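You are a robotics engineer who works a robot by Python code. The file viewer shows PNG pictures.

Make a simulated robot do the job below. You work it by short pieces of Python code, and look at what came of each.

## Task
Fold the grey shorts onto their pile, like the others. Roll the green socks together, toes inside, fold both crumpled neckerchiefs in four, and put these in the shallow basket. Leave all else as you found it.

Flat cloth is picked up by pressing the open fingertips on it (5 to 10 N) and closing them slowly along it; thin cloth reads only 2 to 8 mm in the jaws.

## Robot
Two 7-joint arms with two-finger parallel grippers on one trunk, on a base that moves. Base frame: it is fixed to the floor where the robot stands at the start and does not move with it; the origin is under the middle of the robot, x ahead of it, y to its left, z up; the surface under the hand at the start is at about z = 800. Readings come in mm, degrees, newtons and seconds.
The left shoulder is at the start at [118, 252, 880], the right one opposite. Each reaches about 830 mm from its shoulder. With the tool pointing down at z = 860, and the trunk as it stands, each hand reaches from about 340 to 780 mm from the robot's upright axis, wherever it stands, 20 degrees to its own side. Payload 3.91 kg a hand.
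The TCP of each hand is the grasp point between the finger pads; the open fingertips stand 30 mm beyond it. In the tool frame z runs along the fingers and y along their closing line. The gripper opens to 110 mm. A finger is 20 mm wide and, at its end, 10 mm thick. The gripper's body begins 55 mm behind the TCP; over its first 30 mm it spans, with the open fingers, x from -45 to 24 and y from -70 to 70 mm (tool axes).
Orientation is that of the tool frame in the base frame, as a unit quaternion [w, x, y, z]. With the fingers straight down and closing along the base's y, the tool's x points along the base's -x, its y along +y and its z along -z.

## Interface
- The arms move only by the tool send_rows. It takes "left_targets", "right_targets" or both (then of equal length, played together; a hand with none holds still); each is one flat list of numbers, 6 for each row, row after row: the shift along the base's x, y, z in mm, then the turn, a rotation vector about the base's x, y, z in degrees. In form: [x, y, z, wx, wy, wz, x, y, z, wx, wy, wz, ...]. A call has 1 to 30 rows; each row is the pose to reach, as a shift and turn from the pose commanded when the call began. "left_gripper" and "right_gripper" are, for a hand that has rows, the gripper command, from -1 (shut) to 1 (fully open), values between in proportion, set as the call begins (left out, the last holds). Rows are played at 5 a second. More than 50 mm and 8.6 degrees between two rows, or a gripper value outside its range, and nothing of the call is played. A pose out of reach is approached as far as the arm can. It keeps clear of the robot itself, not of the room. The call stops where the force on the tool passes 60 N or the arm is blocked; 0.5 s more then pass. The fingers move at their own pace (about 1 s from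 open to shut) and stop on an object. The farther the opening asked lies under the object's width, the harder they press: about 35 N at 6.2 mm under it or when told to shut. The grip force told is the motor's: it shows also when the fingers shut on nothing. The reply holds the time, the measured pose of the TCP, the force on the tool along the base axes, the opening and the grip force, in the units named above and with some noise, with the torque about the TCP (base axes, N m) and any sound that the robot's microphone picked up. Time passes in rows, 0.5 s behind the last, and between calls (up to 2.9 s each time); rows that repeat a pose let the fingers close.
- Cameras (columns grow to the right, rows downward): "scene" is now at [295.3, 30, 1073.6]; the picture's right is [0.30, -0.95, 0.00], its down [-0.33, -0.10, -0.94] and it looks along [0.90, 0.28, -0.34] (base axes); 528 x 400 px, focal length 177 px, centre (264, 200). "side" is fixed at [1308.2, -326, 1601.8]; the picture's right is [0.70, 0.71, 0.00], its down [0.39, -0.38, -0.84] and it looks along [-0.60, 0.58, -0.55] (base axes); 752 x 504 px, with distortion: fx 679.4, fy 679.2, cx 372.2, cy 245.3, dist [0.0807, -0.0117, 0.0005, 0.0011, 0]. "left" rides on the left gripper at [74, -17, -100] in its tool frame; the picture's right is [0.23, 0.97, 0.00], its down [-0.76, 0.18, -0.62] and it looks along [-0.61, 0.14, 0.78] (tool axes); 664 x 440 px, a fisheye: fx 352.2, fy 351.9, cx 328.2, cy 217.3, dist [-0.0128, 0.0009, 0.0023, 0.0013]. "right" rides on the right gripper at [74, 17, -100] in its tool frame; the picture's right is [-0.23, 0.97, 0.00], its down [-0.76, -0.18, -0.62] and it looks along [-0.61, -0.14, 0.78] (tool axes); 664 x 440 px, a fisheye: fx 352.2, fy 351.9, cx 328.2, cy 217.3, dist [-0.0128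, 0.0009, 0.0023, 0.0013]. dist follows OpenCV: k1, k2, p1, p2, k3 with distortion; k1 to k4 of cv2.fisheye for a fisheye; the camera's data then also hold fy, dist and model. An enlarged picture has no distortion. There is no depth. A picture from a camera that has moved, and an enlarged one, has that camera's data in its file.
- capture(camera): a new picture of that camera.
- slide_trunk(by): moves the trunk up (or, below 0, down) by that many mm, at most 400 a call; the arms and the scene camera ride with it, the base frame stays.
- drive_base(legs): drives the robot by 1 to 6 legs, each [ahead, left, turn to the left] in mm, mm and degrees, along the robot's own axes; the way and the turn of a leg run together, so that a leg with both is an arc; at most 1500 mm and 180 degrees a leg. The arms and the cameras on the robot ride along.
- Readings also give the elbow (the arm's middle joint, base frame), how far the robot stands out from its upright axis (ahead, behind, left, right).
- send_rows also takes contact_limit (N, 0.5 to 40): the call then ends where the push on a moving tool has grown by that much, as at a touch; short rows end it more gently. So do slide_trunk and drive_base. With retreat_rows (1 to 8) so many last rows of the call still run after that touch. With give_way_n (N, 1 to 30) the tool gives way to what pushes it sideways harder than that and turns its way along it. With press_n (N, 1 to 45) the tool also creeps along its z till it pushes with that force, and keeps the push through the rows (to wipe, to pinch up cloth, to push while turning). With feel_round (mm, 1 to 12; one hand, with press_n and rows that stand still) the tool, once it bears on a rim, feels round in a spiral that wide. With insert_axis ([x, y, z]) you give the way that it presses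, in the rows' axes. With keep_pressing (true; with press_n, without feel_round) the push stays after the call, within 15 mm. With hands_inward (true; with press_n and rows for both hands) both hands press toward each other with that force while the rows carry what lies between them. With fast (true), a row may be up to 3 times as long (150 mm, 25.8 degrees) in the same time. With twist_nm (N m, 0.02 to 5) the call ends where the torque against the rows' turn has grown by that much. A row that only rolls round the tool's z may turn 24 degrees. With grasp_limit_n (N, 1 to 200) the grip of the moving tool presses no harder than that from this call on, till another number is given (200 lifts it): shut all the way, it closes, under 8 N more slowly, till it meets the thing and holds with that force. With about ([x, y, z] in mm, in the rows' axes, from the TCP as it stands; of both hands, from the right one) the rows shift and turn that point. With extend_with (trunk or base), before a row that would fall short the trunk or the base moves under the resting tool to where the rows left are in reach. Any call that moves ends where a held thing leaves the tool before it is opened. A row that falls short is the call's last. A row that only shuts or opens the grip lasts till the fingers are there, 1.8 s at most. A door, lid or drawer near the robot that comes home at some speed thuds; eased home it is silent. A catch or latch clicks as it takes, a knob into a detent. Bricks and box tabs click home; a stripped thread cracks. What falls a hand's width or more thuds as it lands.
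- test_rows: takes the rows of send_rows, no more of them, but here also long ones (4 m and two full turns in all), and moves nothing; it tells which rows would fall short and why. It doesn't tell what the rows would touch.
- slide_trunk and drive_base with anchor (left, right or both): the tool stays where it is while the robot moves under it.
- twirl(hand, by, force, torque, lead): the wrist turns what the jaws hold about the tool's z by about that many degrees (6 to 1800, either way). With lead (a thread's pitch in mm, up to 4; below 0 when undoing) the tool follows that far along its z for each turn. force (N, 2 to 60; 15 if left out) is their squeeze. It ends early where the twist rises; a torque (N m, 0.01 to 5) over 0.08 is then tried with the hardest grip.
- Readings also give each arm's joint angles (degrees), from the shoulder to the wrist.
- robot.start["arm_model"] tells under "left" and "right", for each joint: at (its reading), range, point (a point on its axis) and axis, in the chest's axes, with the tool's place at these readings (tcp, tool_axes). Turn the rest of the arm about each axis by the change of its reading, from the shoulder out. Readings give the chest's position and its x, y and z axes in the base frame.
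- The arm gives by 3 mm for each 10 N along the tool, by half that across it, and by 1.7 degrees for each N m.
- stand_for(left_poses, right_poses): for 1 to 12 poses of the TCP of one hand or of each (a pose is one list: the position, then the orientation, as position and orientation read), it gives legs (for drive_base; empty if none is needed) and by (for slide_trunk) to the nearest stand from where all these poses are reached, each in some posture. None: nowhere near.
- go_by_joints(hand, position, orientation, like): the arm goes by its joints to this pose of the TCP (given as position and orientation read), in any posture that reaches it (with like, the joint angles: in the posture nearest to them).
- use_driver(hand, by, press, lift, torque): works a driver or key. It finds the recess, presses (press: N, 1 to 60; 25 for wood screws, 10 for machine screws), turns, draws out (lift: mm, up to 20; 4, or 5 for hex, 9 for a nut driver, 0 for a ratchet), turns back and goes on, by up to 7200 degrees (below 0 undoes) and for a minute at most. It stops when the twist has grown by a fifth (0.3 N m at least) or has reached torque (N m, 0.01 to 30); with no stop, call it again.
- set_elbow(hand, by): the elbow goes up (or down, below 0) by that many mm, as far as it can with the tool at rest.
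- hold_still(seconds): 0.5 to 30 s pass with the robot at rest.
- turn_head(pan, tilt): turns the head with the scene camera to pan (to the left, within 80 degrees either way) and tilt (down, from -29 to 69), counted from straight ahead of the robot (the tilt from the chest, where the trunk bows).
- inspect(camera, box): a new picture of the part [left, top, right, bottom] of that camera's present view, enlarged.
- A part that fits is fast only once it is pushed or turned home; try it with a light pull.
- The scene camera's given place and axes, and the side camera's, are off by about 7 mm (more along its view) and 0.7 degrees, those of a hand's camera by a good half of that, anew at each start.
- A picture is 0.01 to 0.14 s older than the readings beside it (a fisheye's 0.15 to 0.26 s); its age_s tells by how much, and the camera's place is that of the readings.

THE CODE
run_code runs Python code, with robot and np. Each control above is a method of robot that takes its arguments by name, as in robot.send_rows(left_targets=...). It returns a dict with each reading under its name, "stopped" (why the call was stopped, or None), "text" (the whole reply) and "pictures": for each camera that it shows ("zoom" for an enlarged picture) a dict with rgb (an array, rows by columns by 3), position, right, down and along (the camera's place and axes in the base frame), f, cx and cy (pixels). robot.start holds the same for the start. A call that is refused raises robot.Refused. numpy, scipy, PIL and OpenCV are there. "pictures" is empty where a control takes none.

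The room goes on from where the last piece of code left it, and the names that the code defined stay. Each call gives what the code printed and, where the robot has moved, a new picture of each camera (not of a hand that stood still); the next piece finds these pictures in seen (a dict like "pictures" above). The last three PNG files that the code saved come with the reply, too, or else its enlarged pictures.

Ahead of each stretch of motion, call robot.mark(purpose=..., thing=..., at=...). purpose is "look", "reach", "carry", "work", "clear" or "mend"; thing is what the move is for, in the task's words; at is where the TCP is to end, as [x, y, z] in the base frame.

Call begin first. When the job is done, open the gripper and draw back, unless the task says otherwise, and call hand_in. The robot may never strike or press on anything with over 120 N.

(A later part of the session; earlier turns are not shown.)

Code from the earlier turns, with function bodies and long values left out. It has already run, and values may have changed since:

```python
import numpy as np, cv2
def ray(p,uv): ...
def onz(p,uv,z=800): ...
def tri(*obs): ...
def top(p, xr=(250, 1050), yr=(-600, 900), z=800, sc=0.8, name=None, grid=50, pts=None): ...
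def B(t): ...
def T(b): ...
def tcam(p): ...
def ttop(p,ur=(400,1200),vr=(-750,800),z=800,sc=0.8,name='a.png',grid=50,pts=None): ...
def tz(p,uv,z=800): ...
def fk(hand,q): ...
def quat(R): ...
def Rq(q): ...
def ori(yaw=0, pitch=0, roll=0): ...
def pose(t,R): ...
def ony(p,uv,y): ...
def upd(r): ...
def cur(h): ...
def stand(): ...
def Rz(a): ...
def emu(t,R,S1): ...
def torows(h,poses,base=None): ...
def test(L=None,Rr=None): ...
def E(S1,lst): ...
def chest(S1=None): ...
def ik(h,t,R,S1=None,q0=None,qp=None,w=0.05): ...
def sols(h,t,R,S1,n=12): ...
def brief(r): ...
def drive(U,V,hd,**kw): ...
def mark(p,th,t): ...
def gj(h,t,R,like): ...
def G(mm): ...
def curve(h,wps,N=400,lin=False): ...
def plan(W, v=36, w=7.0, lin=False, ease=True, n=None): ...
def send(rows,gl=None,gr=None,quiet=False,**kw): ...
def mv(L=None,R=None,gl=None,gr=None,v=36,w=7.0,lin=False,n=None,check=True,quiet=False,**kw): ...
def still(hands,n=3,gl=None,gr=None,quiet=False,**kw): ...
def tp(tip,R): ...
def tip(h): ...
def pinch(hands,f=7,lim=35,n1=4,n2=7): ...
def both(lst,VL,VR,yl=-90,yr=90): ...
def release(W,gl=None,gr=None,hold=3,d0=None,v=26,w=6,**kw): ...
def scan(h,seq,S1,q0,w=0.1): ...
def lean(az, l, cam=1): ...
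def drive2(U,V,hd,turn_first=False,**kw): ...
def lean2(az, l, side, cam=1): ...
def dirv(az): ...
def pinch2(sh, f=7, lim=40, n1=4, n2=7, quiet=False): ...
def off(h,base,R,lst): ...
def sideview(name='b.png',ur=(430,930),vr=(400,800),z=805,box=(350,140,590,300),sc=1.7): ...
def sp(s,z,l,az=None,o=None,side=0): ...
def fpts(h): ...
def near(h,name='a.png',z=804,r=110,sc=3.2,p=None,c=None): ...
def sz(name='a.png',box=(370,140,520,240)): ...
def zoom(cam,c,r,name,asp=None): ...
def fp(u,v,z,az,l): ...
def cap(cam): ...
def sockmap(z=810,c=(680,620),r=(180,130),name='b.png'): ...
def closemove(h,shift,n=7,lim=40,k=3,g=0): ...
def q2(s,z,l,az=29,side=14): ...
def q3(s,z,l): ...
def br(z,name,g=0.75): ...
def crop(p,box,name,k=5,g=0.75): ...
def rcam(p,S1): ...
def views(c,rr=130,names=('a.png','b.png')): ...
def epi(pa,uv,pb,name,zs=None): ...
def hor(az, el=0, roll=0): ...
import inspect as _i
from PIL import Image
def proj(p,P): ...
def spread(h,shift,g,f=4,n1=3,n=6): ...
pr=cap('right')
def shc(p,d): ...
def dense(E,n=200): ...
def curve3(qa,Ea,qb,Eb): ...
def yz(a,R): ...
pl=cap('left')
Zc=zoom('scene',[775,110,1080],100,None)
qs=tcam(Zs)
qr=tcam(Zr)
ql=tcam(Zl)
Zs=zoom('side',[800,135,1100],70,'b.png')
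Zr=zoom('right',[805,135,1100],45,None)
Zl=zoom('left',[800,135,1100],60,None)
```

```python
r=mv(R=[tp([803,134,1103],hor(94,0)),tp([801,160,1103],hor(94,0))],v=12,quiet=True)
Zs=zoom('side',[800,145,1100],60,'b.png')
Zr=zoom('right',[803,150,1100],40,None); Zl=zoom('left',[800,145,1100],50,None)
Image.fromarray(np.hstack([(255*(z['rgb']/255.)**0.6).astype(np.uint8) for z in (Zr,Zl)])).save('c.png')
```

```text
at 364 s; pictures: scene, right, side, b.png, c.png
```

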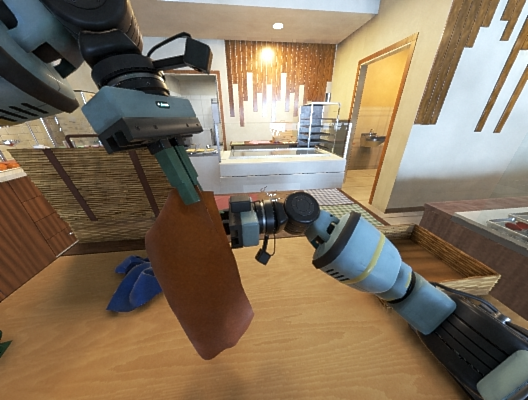

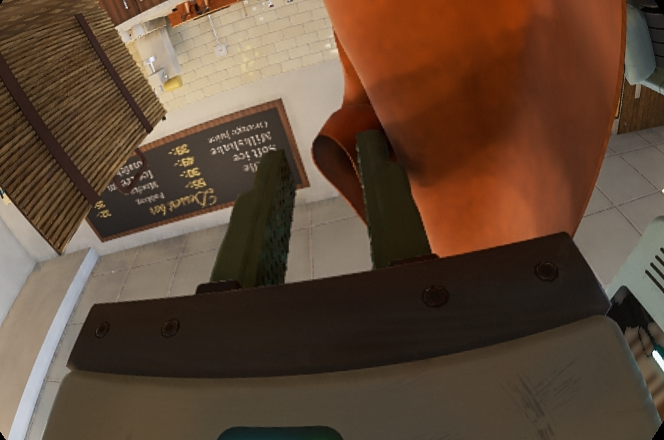

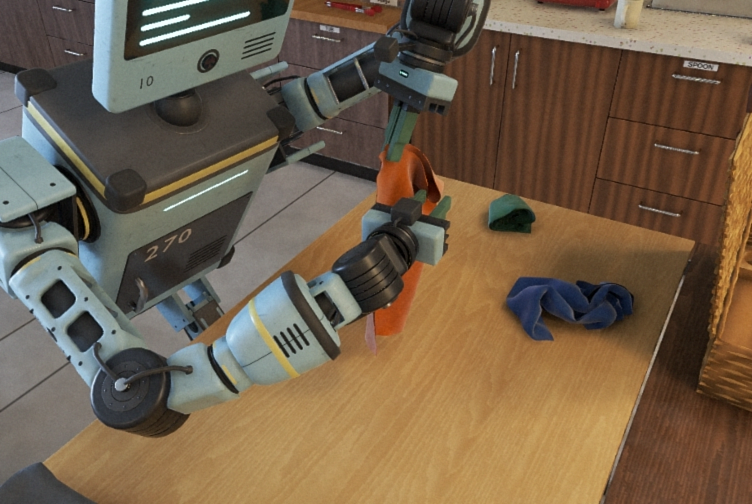

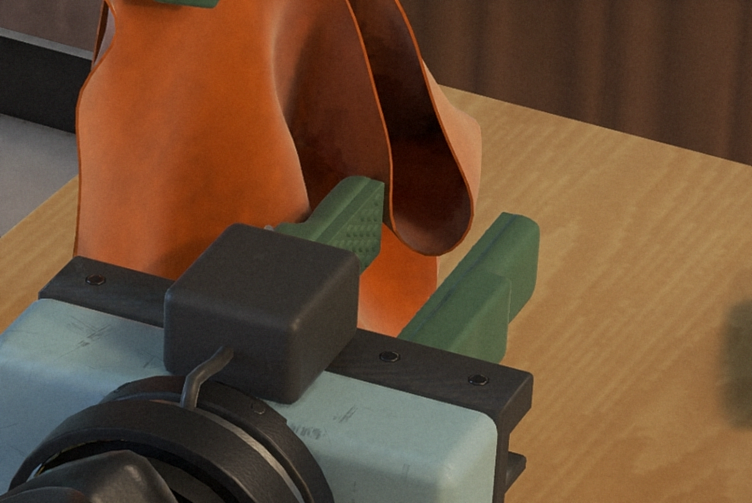

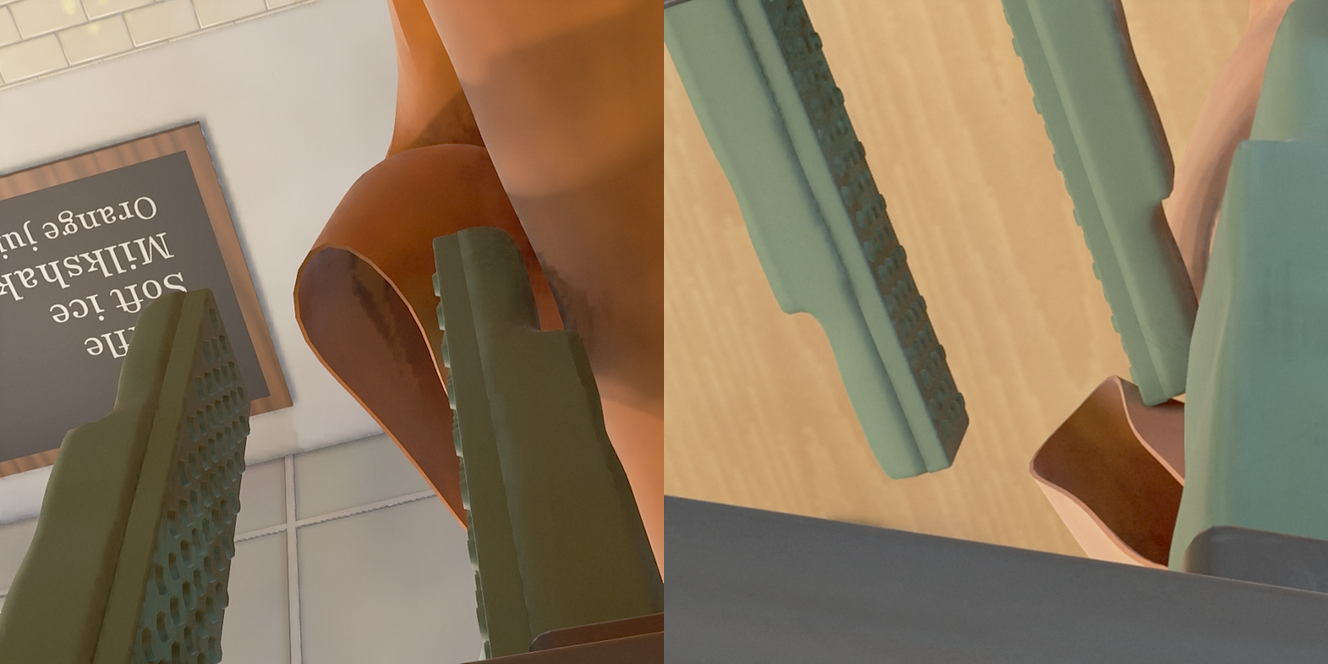

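```python
r=mv(L=[tp([750,108,1176],yz(133,ori(-90,0,22)))],R=[tp([815,156,1104],hor(97,0))],v=8,w=5,quiet=True)
Zs=zoom('side',[812,145,1100],60,'b.png')
Zr=zoom('right',[815,150,1100],40,None); Zl=zoom('left',[812,145,1100],50,None)
Image.fromarray(np.hstack([(255*(z['rgb']/255.)**0.6).astype(np.uint8) for z in (Zr,Zl)])).save('c.png')
```

```text
at 367 s; pictures: scene, right, left, side, b.png, c.png
```

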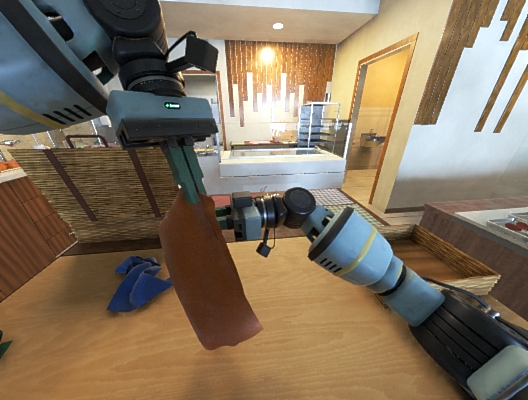

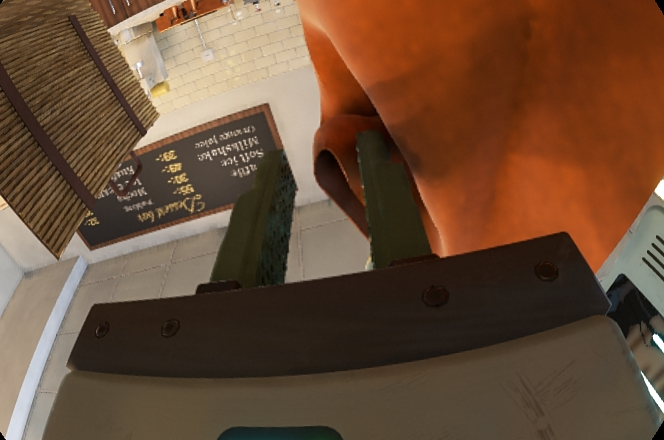

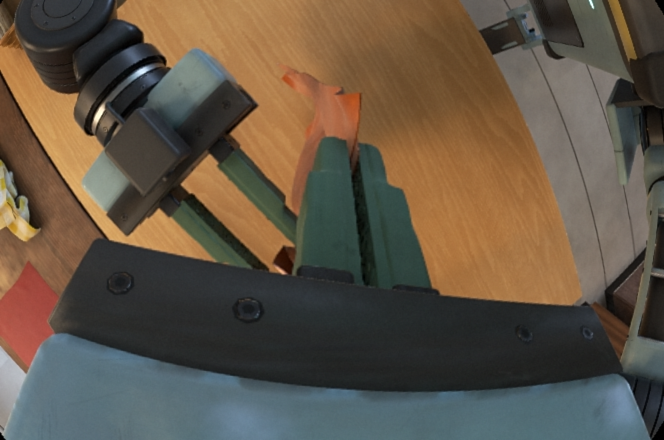

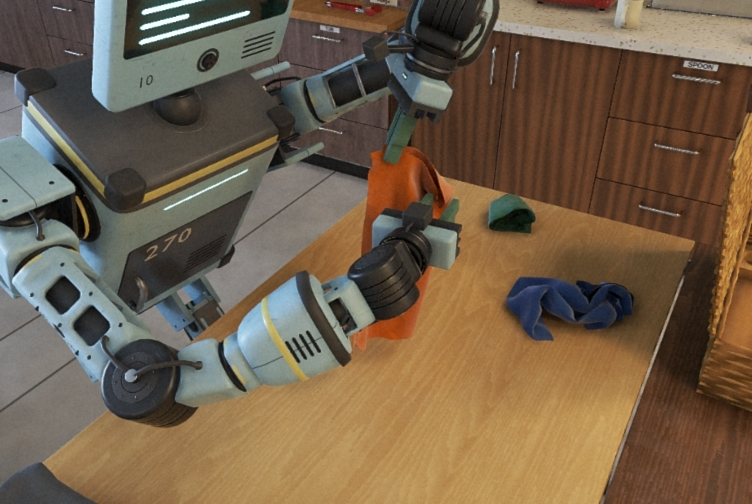

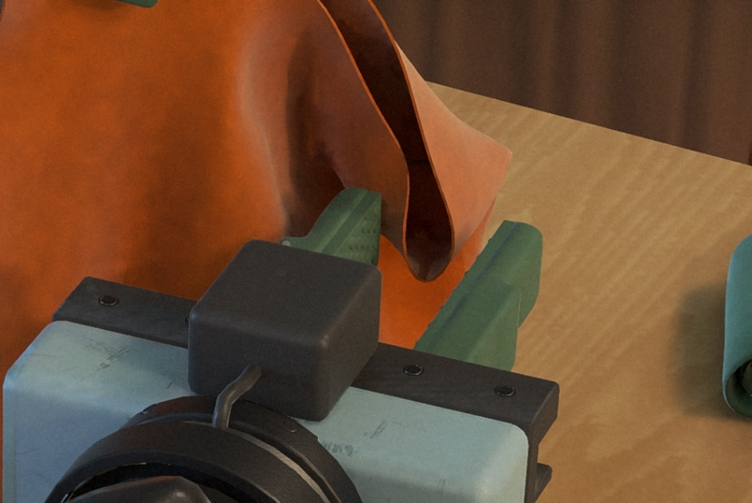

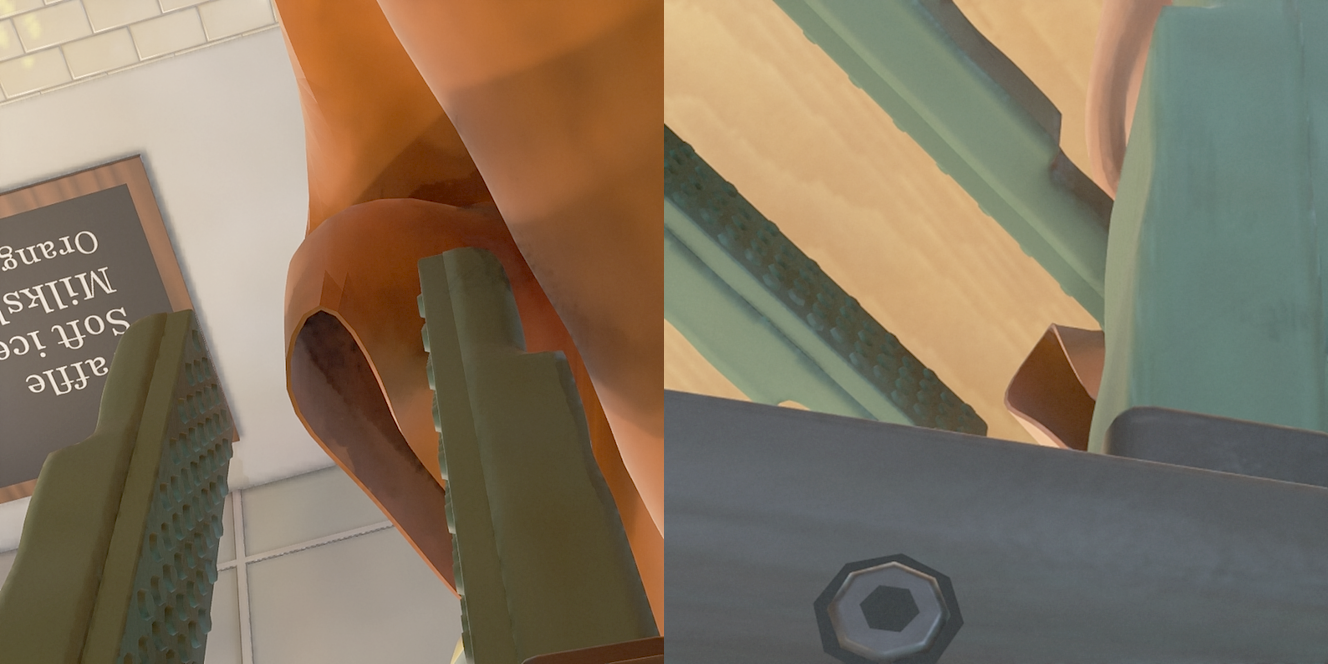

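```python
qs=tcam(Zs);qr=tcam(Zr)
print('P',tri((qr,(322,311)),(qs,(425,282))),'finger low tip',tri((qr,(418,258)),(qs,(380,245))),tri((qr,(192,311)),(qs,(503,275))),tip('right'))
r=mv(R=[tp([815,166,1107],hor(97,0))],v=8,quiet=True)
r=closemove('right',[1,0,0],n=5,lim=200)
Zs=zoom('side',[812,145,1100],60,'b.png')
Zr=zoom('right',[815,155,1100],40,None); br(Zr,'c.png',0.6)
```

```text
P (array([ 817.9,  151.6, 1092.8]), [3.2, 3.2]) finger low tip (array([ 802.7,  160. , 1093.7]), [2.1, 2.1]) (array([ 834.4,  162.8, 1093.7]), [2.1, 2.1]) [ 815.55951932  155.55291917 1103.4       ]
t 369.8 stopped None stand [279.5  70.7  -8.1] trunk [-347.0, 168.0]
  left [ 758.5  115.5 1203.6] z [-0.27 -0.25 -0.93] y [-0.68  0.73  0.  ] F [-0.1  0.  -0.3] open 2.3 grip 34.9 q [150, 27, -81, 77, 134, -107, 116] elb [ 671.  399. 1236.]
  right [ 819.1  136.1 1107.1] z [-0.12  0.99 -0.  ] y [-0.99 -0.12 -0.  ] F [-1.2 -2.1  1.2] open 2.0 grip 34.8 q [102, 7, -55, 76, 132, -53, -59] elb [ 632. -249.  994.]
  >> right joints allow a turn about the tool's z of: [250.0, -120.0]
at 370 s; pictures: scene, right, side, b.png, c.png
```

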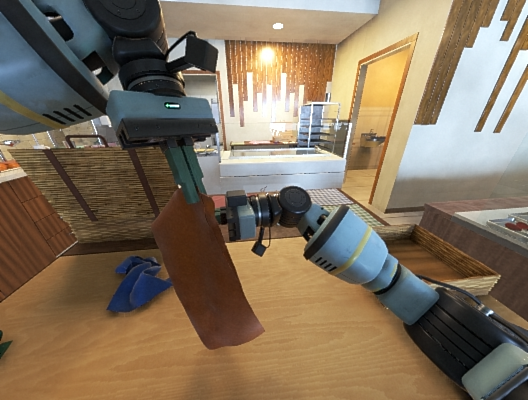

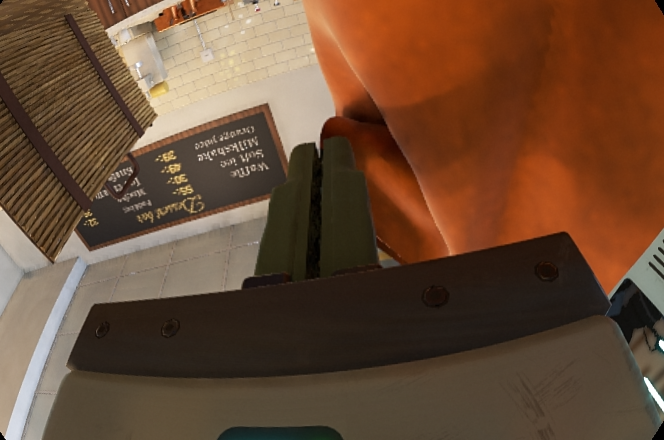

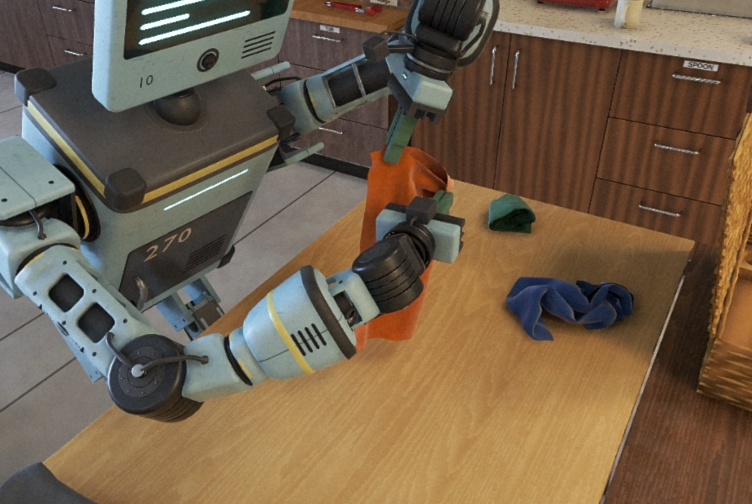

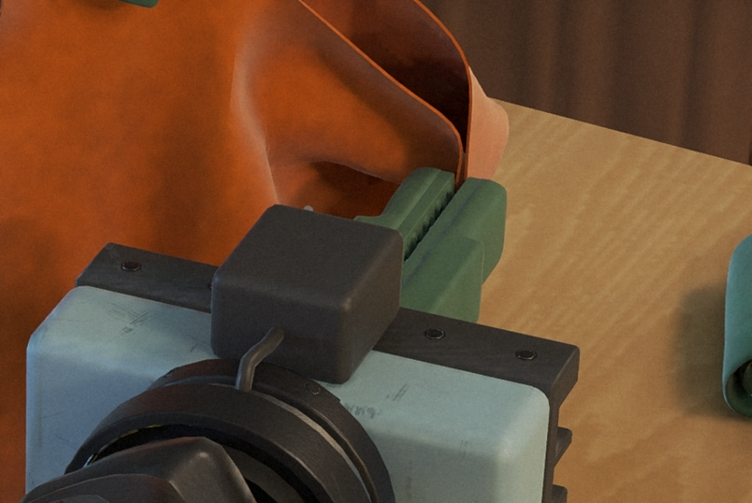

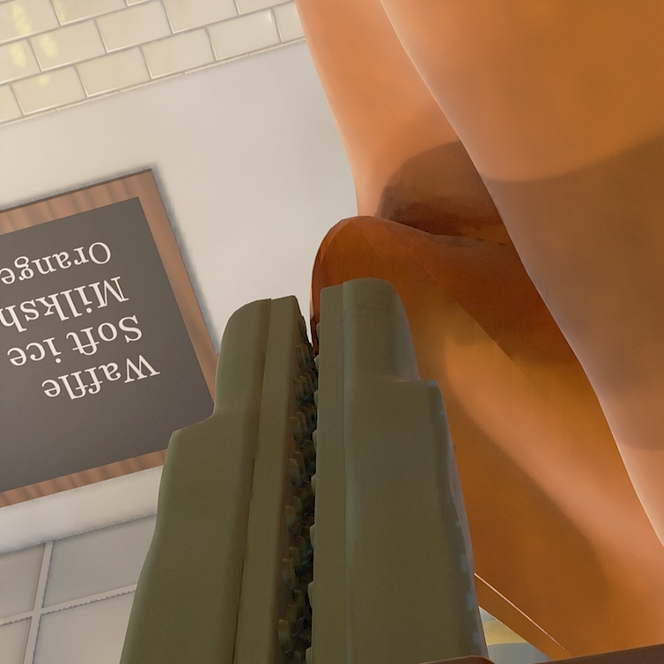

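```python
Lw=[tp([752,120,1176],yz(85,ori(-90,0,6))),tp([762,140,1176],yz(35,ori(-90,0,-4))),tp([770,150,1176],ori(-90,0,-12))]
Rw=[tp([835,100,1114],hor(96,-15)),tp([803,45,1138],hor(93,-45)),tp([770,28,1176],ori(90,0,12))]
mark('work','orange neckerchief',[770,22,1205])
r=mv(L=Lw,R=Rw,v=20,w=7)
Zc=zoom('scene',[770,90,1020],170,None); br(Zc,'a.png',0.7);Image.open('a.png').resize((1056,800),Image.BICUBIC).save('a.png')
Zs=zoom('side',[770,90,1020],190,'b.png')
```

```text
t 374.8 stopped None stand [279.5  70.6  -8.1] trunk [-347.0, 168.0]
  left [ 769.2  154.7 1204.7] z [ 0.   -0.21 -0.98] y [ 1. -0.  0.] F [-0.3 -5.3 -0.6] open 2.3 grip 34.7 q [148, 33, -74, 87, 119, -108, -16] elb [ 664.  433. 1226.]
  right [ 769.3   23.  1205.5] z [-0.    0.21 -0.98] y [-1. -0.  0.] F [-0.6  4.9  0.4] open 2.0 grip 35.3 q [150, 6, -78, 64, 118, -105, -30] elb [ 602. -235. 1250.]
  >> left joints allow a turn about the tool's z of: [150.0, -200.0]
  >> right joints allow a turn about the tool's z of: [210.0, -140.0]
at 375 s; pictures: scene, right, left, side, a.png, b.png
```

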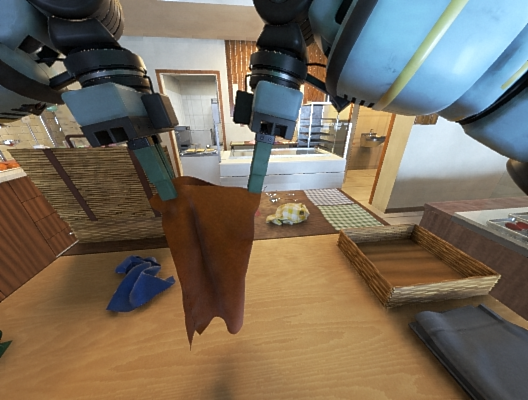

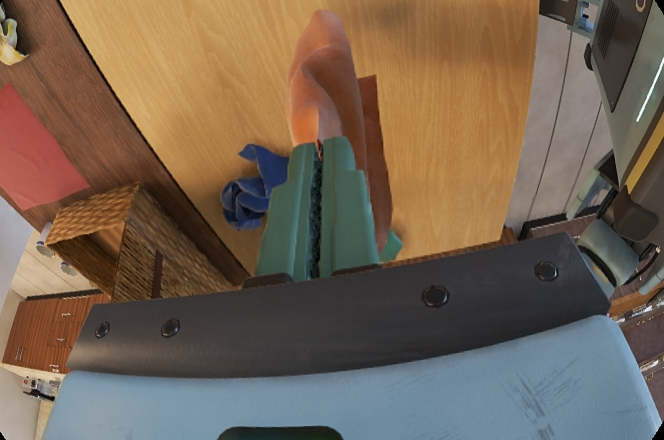

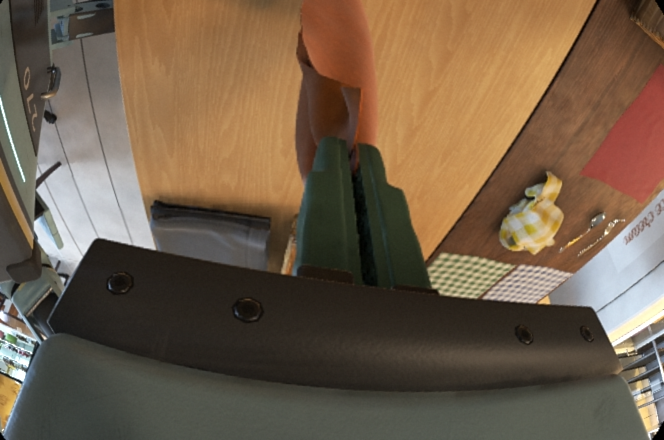

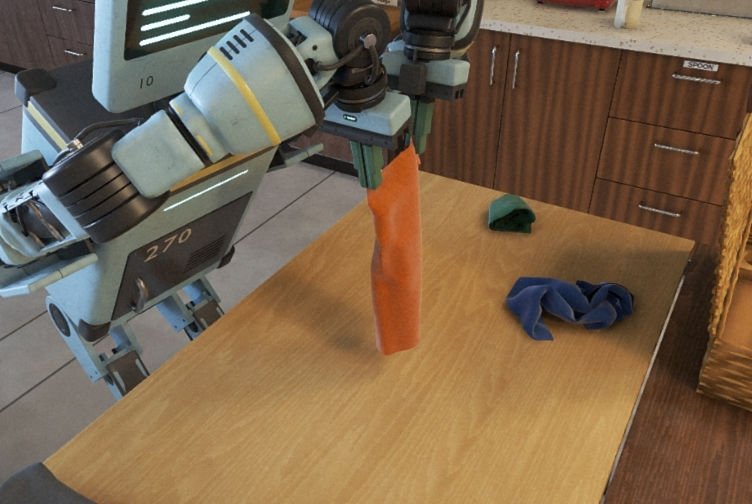

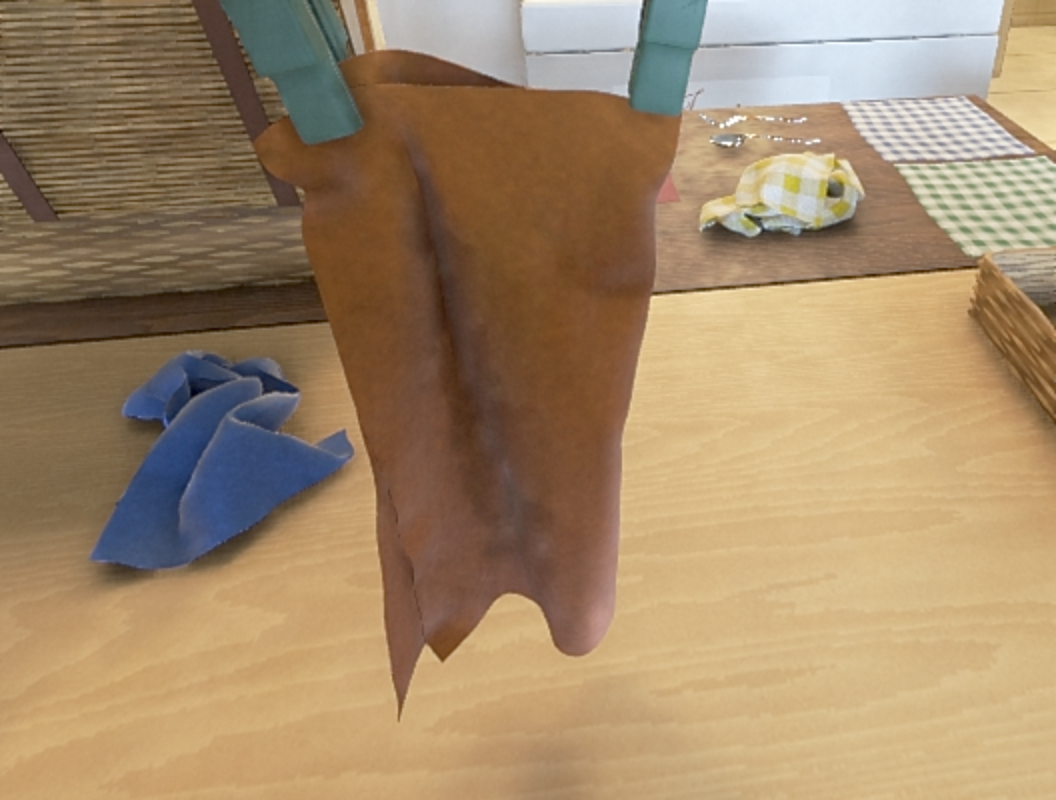

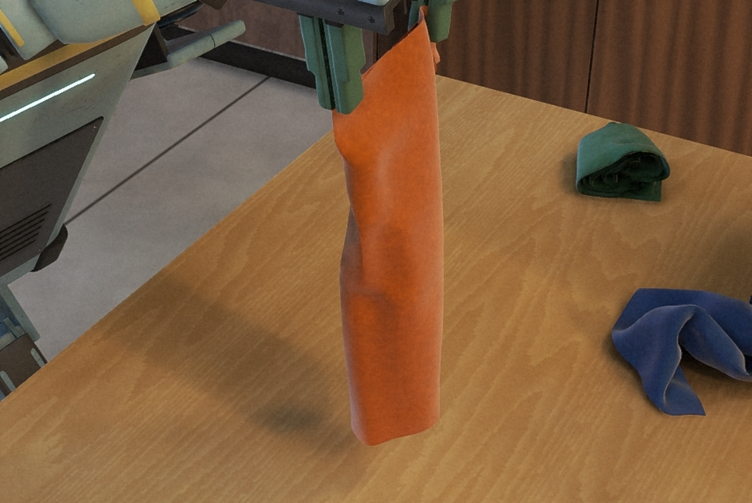

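```python
for a in (0,2,4,6):
    rows=plan({'left':[tp([790,146,1176],ori(-90,0,-a))],'right':[tp([790,30,1176],ori(90,0,a))]},12,4)
    tx=test(rows['left'],rows['right']);print(a,tx[:250])
    if 'every row' in tx: break
r=send(rows)
print(r['text'][:1500])
Zc=zoom('scene',[790,90,1020],170,None); br(Zc,'a.png',0.7);Image.open('a.png').resize((1056,800),Image.BICUBIC).save('a.png')
ZK=zoom('scene',[920,-480,840],170,None); Image.fromarray(ZK['rgb']).resize((1056,800),Image.BICUBIC).save('c.png')
```

```text
0 every row is in reach
t 377.3 stopped None stand [279.5  70.6  -8.1] trunk [-347.0, 168.0]
  left [ 790.2  147.3 1206.6] z [ 0.    0.01 -1.  ] y [ 1. -0.  0.] F [-0.5  0.3 -0.5] open 2.3 grip 35.2 q [154, 25, -84, 77, 117, -115, -22] elb [ 662.  390. 1256.]
  right [ 790.7   28.9 1205.9] z [ 0. -0. -1.] y [-1.  0. -0.] F [-0.6 -0.3  0. ] open 2.0 grip 35.3 q [153, -4, -83, 49, 113, -114, -38] elb [ 599. -173. 1262.]
  >> left joints allow a turn about the tool's z of: [150.0, -200.0]
  >> right joints allow a turn about the tool's z of: [220.0, -130.0]
time_s: 377.3
left_position: [725.2, 346.8, 1206.6]
left_orientation: [-0.002, 0.609, 0.793, 0.002]
left_wrist_force: [-0.6, 0.2, -0.5]
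left_ft_torque: [0.0, -0.08, 0.01]
left_opening: 2.3
left_grip_force: 35.2
left_joint angles: [153.7, 25.1, -83.8, 77.3, 116.6, -115.0, -22.2]
left_elbow: [539.0, 548.0, 1255.8]
right_position: [756.3, 232.6, 1205.9]
right_orientation: [0.0, 0.793, -0.609, 0.001]
right_wrist_force: [-0.5, -0.4, 0.0]
right_ft_torque: [0.05, -0.05, 0.02]
right_opening: 2.0
right_grip_force: 35.3
right_joint angles: [153.2, -4.0, -82.9, 49.1, 112.9, -113.6, -38.0]
right_elbow: [622.9, -12.0, 1262.1]
left joints allow a turn about the tool's z of: [150.0, -200.0]
right joints allow a turn about the tool's z of: [220.0, -130.0]
trunk travel left (down, up): [-347.0, 168.0]
robot x, y, heading: [251.7, 140.5, 6.9]
stands out: [570.0, 310.0, 440.0, 310.0]
chest position: [306.6, 150.2, 1093.3]
chest axes: [[0.8513, 0.105, -0.5141], [-0.1225, 0.9925, 0.0], [0.5102, 0.063, 0.8577]]
head pan, tilt: [0.5, 24.8]
at 378 s; pictures: scene, right, left, side, a.png, c.png
```

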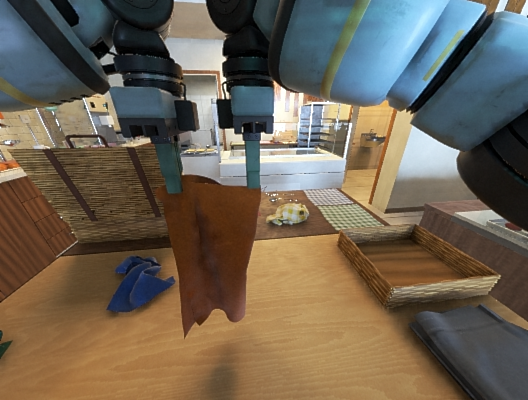

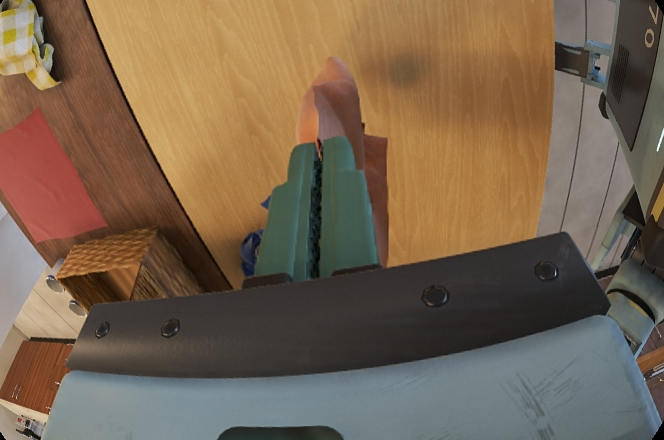

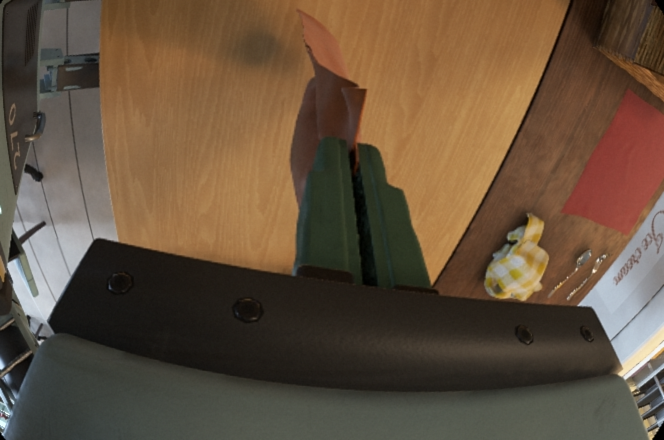

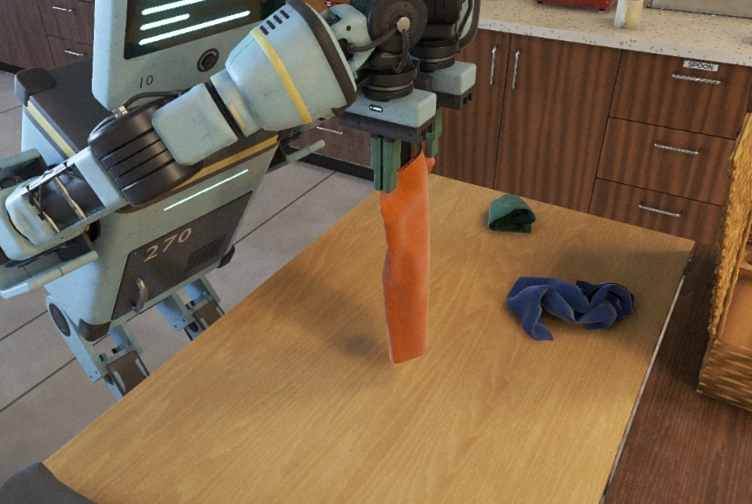

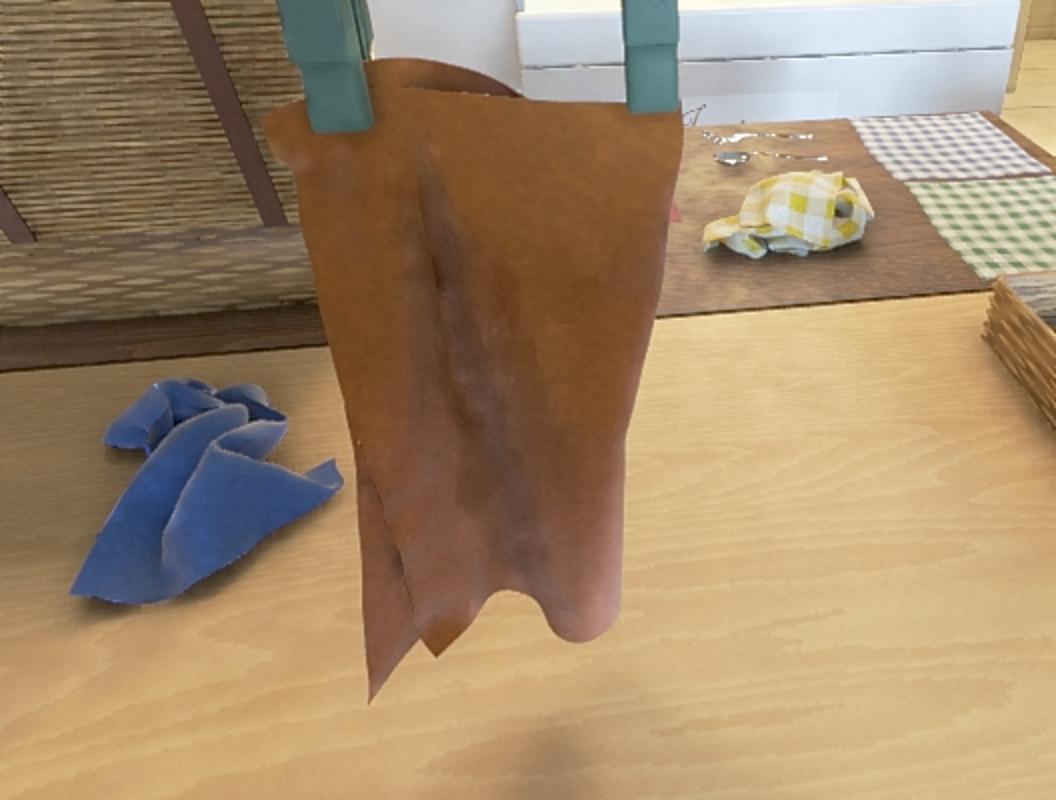

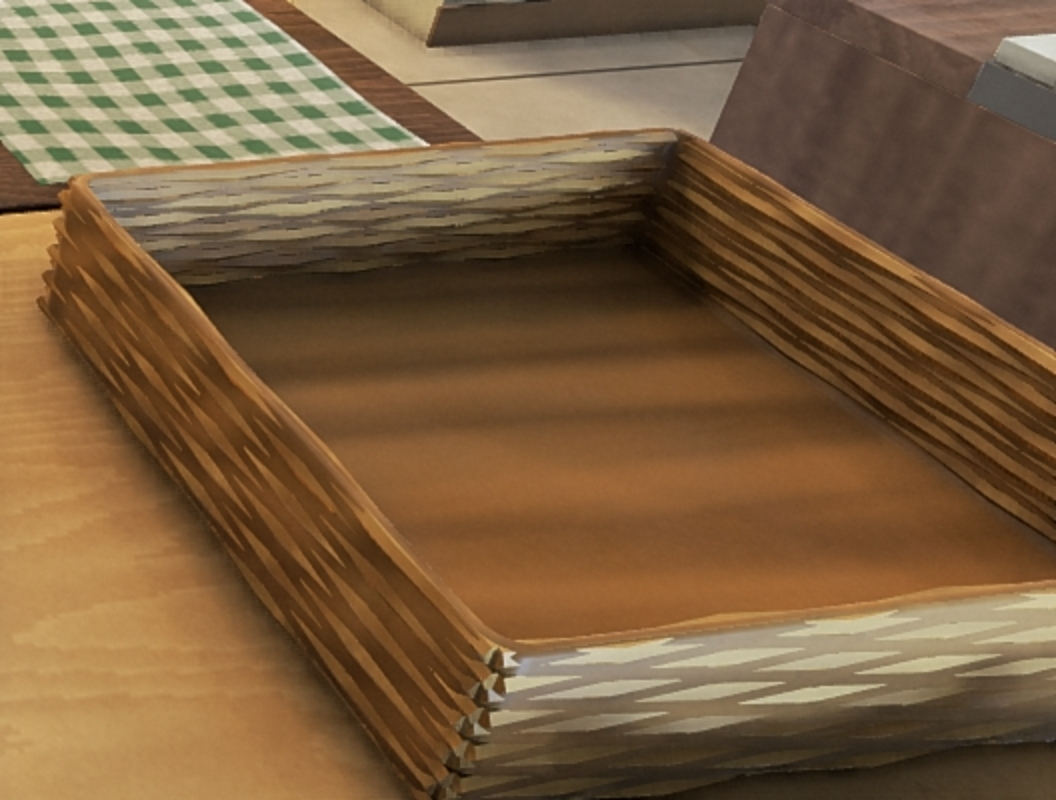

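```python
qk=shc(ZK,[0,7,5]);psc=cap('scene');qq=shc(psc,[0,7,5])
def onzq(q,uv,z):
    d=ray(q,np.array([uv],float))[0];return (q['position']+d*(z-q['position'][2])/d[2]).round()
print('base FL',onzq(qk,(38/2,305/2),800),'base NL',onzq(qk,(428/2,800/2),800),'floor FR',onzq(qk,(640/2,245/2),806),'floor right',onzq(qk,(1050/2,535/2),806),'floor far',onzq(qk,(195/2,287/2),806))
for z in (860,870,880,890):
    print(z,onzq(qk,(75/2,175/2),z),onzq(qk,(495/2,655/2),z),onzq(qk,(682/2,127/2),z),onzq(qq,(500,276),z))
ZK2=zoom('scene',[760,-560,840],170,None); Image.fromarray(ZK2['rgb']).resize((1056,800),Image.BICUBIC).save('c.png')
Zr=zoom('right',[790,60,900],120,None); Zl=zoom('left',[790,120,900],120,None)
Image.fromarray(np.hstack([(255*(z['rgb']/255.)**0.7).astype(np.uint8) for z in (Zr,Zl)])).save('b.png')
Zc=zoom('scene',[790,90,880],80,None); br(Zc,'a.png',0.7);Image.open('a.png').resize((1056,800),Image.BICUBIC).save('a.png')
```

```text
base FL [1062. -332.  800.] base NL [ 793. -335.  800.] floor FR [1060. -676.  806.] floor right [ 861. -673.  806.] floor far [1058. -415.  806.]
860 [1089. -355.  860.] [ 802. -348.  860.] [1089. -709.  860.] [ 798. -699.  860.]
870 [1075. -346.  870.] [ 795. -339.  870.] [1075. -691.  870.] [ 791. -682.  870.]
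880 [1062. -337.  880.] [ 788. -329.  880.] [1062. -673.  880.] [ 785. -664.  880.]
890 [1048. -327.  890.] [ 781. -320.  890.] [1048. -656.  890.] [ 778. -647.  890.]
at 378 s; pictures: c.png, b.png, a.png
```

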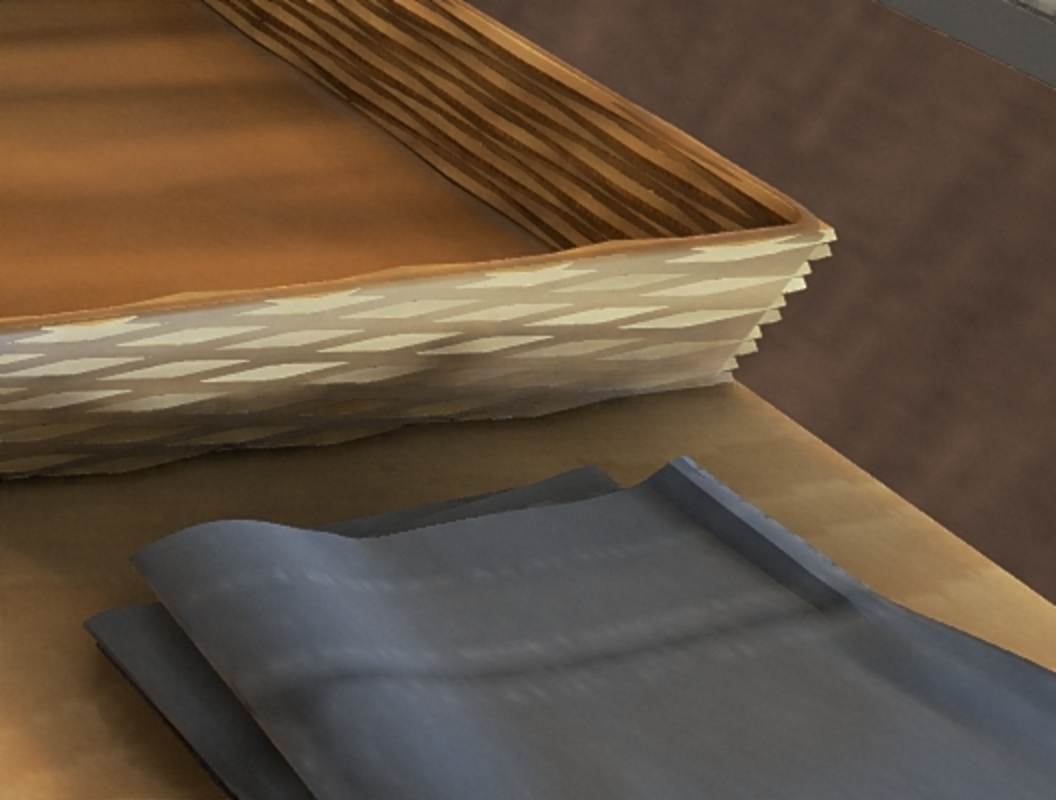

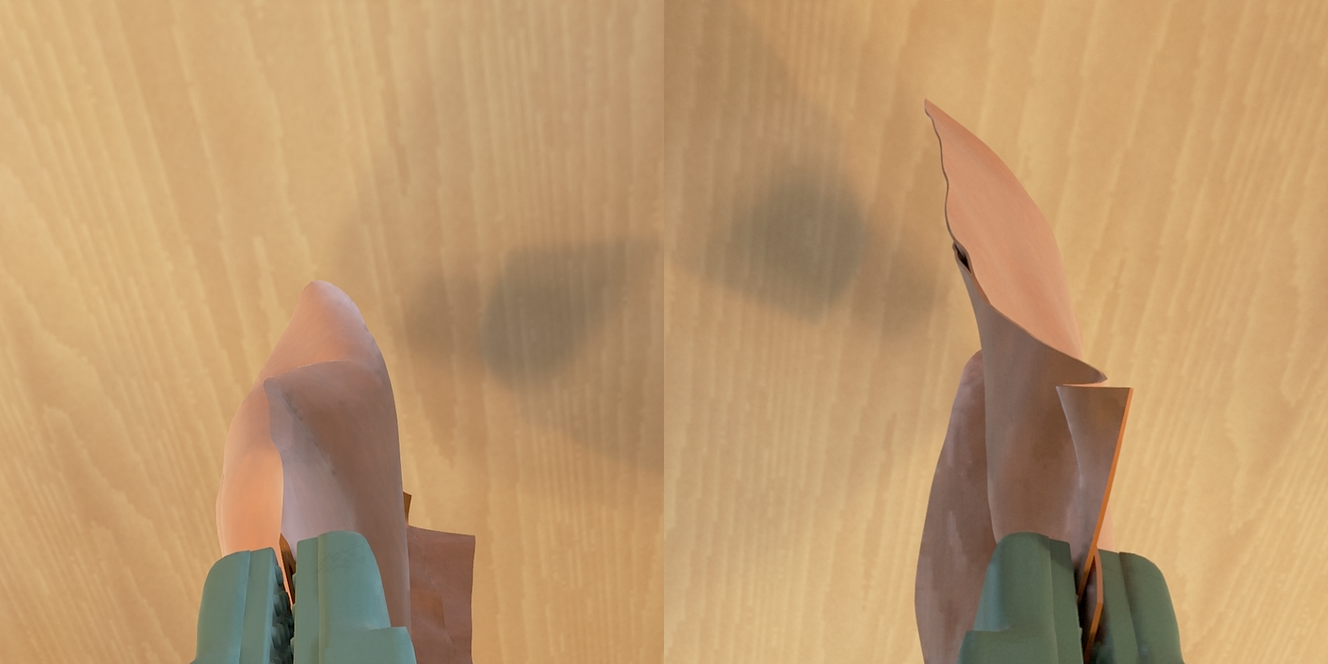

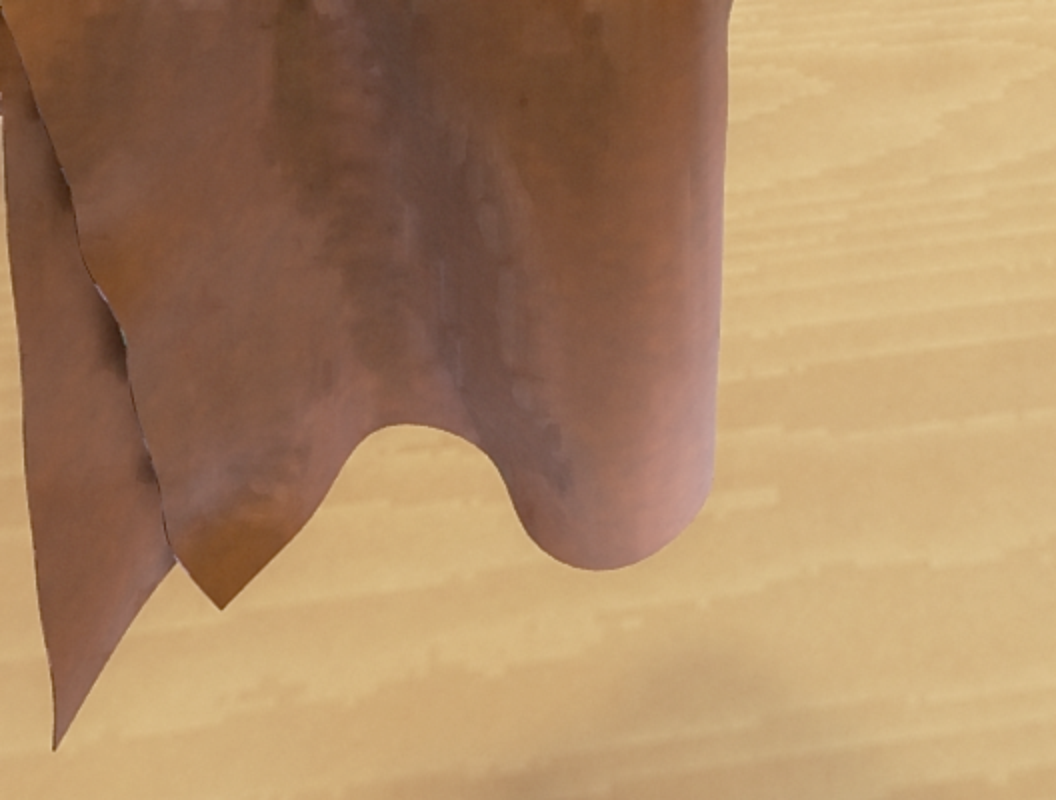

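```python
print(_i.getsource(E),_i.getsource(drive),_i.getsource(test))
def two(U,z,p,VL=-385,w=118,o=0):
    return tp([U,VL,z],ori(-90,p,-o)),tp([U,VL-w,z],ori(90,p,o))
path=[(775,1215,5),(830,1175,15),(890,1105,30),(945,1030,42),(1000,995,48),(1035,985,52),(975,975,40),(890,915,20),(835,840,6),(826,822,4)]
for S1 in ([290,-215,-18],[290,-240,-18],[285,-250,-12],[300,-230,-22]):
    Ls=[two(*q)[0] for q in path];Rs=[two(*q)[1] for q in path]
    print(S1,test(E(np.array(S1,float),Ls),E(np.array(S1,float),Rs))[:400])
```

```text
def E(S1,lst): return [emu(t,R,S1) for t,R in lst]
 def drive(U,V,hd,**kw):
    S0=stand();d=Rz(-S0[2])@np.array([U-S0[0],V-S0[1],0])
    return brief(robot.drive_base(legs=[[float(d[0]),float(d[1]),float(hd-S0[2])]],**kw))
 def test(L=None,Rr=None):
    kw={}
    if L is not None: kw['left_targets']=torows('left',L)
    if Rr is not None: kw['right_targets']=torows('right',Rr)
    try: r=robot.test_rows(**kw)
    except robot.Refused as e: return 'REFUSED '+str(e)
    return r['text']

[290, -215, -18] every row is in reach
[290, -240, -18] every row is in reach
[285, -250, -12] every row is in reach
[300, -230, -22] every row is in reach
at 378 s; pictures: scene, side
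```

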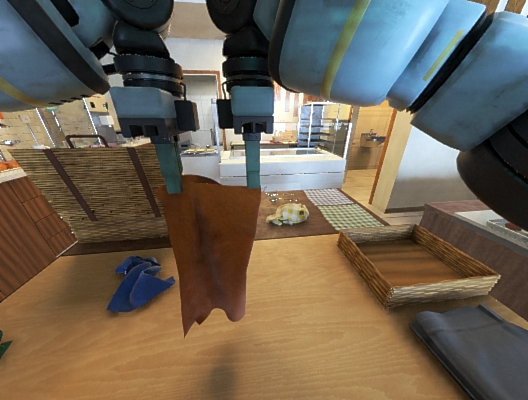

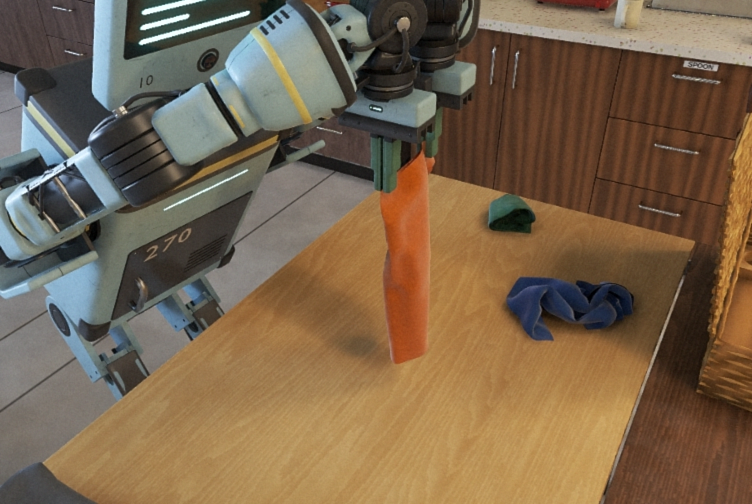

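```python
mark('carry','orange neckerchief',[793,-243,1206])
drive2(285,-192,-16,turn_first=True)
print(tip('left'),tip('right'))
mark('carry','orange neckerchief',[768,-444,1240])
a=two(775,1212,5,VL=-300);b=two(768,1212,5)
r=mv(L=[a[0],b[0]],R=[a[1],b[1]],v=26)
psc=cap('scene')
ttop(psc,(650,1150),(-750,-250),878,1.6,'a.png',grid=50)
pl=cap('left');pr=cap('right')
ttop(pl,(650,1150),(-750,-250),878,1.6,'b.png',grid=50)
ttop(pr,(650,1150),(-750,-250),878,1.6,'c.png',grid=50)
```

```text
t 381.8 stopped None stand [ 284.4 -191.3  -15.8] trunk [-347.0, 167.0]
  left [ 800.2 -189.2 1206.8] z [ 0.    0.01 -1.  ] y [ 0.99 -0.14  0.  ] F [-0.3 -0.1 -0.4] open 2.3 grip 35.1 q [154, 25, -84, 77, 116, -115, -22] elb [ 707.   68. 1256.]
  right [ 783.9 -306.8 1206.1] z [ 0. -0. -1.] y [-0.99  0.14 -0.  ] F [-0.8 -0.2  0.2] open 2.0 grip 34.6 q [153, -4, -83, 49, 113, -114, -38] elb [ 565. -480. 1262.]
[ 800.24325016 -188.98850845 1176.80047964] [ 783.92712722 -306.89205409 1176.10005996]
Traceback (most recent call last):
  File "code157", line 7, in <module>
    r=mv(L=[a[0],b[0]],R=[a[1],b[1]],v=26)
  File "code16", line 53, in mv
    if 'every row is in reach' not in tx: raise RuntimeError(tx)
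                                          ^^^^^^^^^^^^^^^^^^^^^^
RuntimeError: left hand would fall short: row 10 (row 10: the arm would meet the robot's body; short by 9.0 mm and 0.0 degrees; the last pose is in reach with the trunk moved by 150.0 mm; with extend_with the robot looks for a place from which the rows are in reach)
at 382 s; pictures: scene, right, left, side
```

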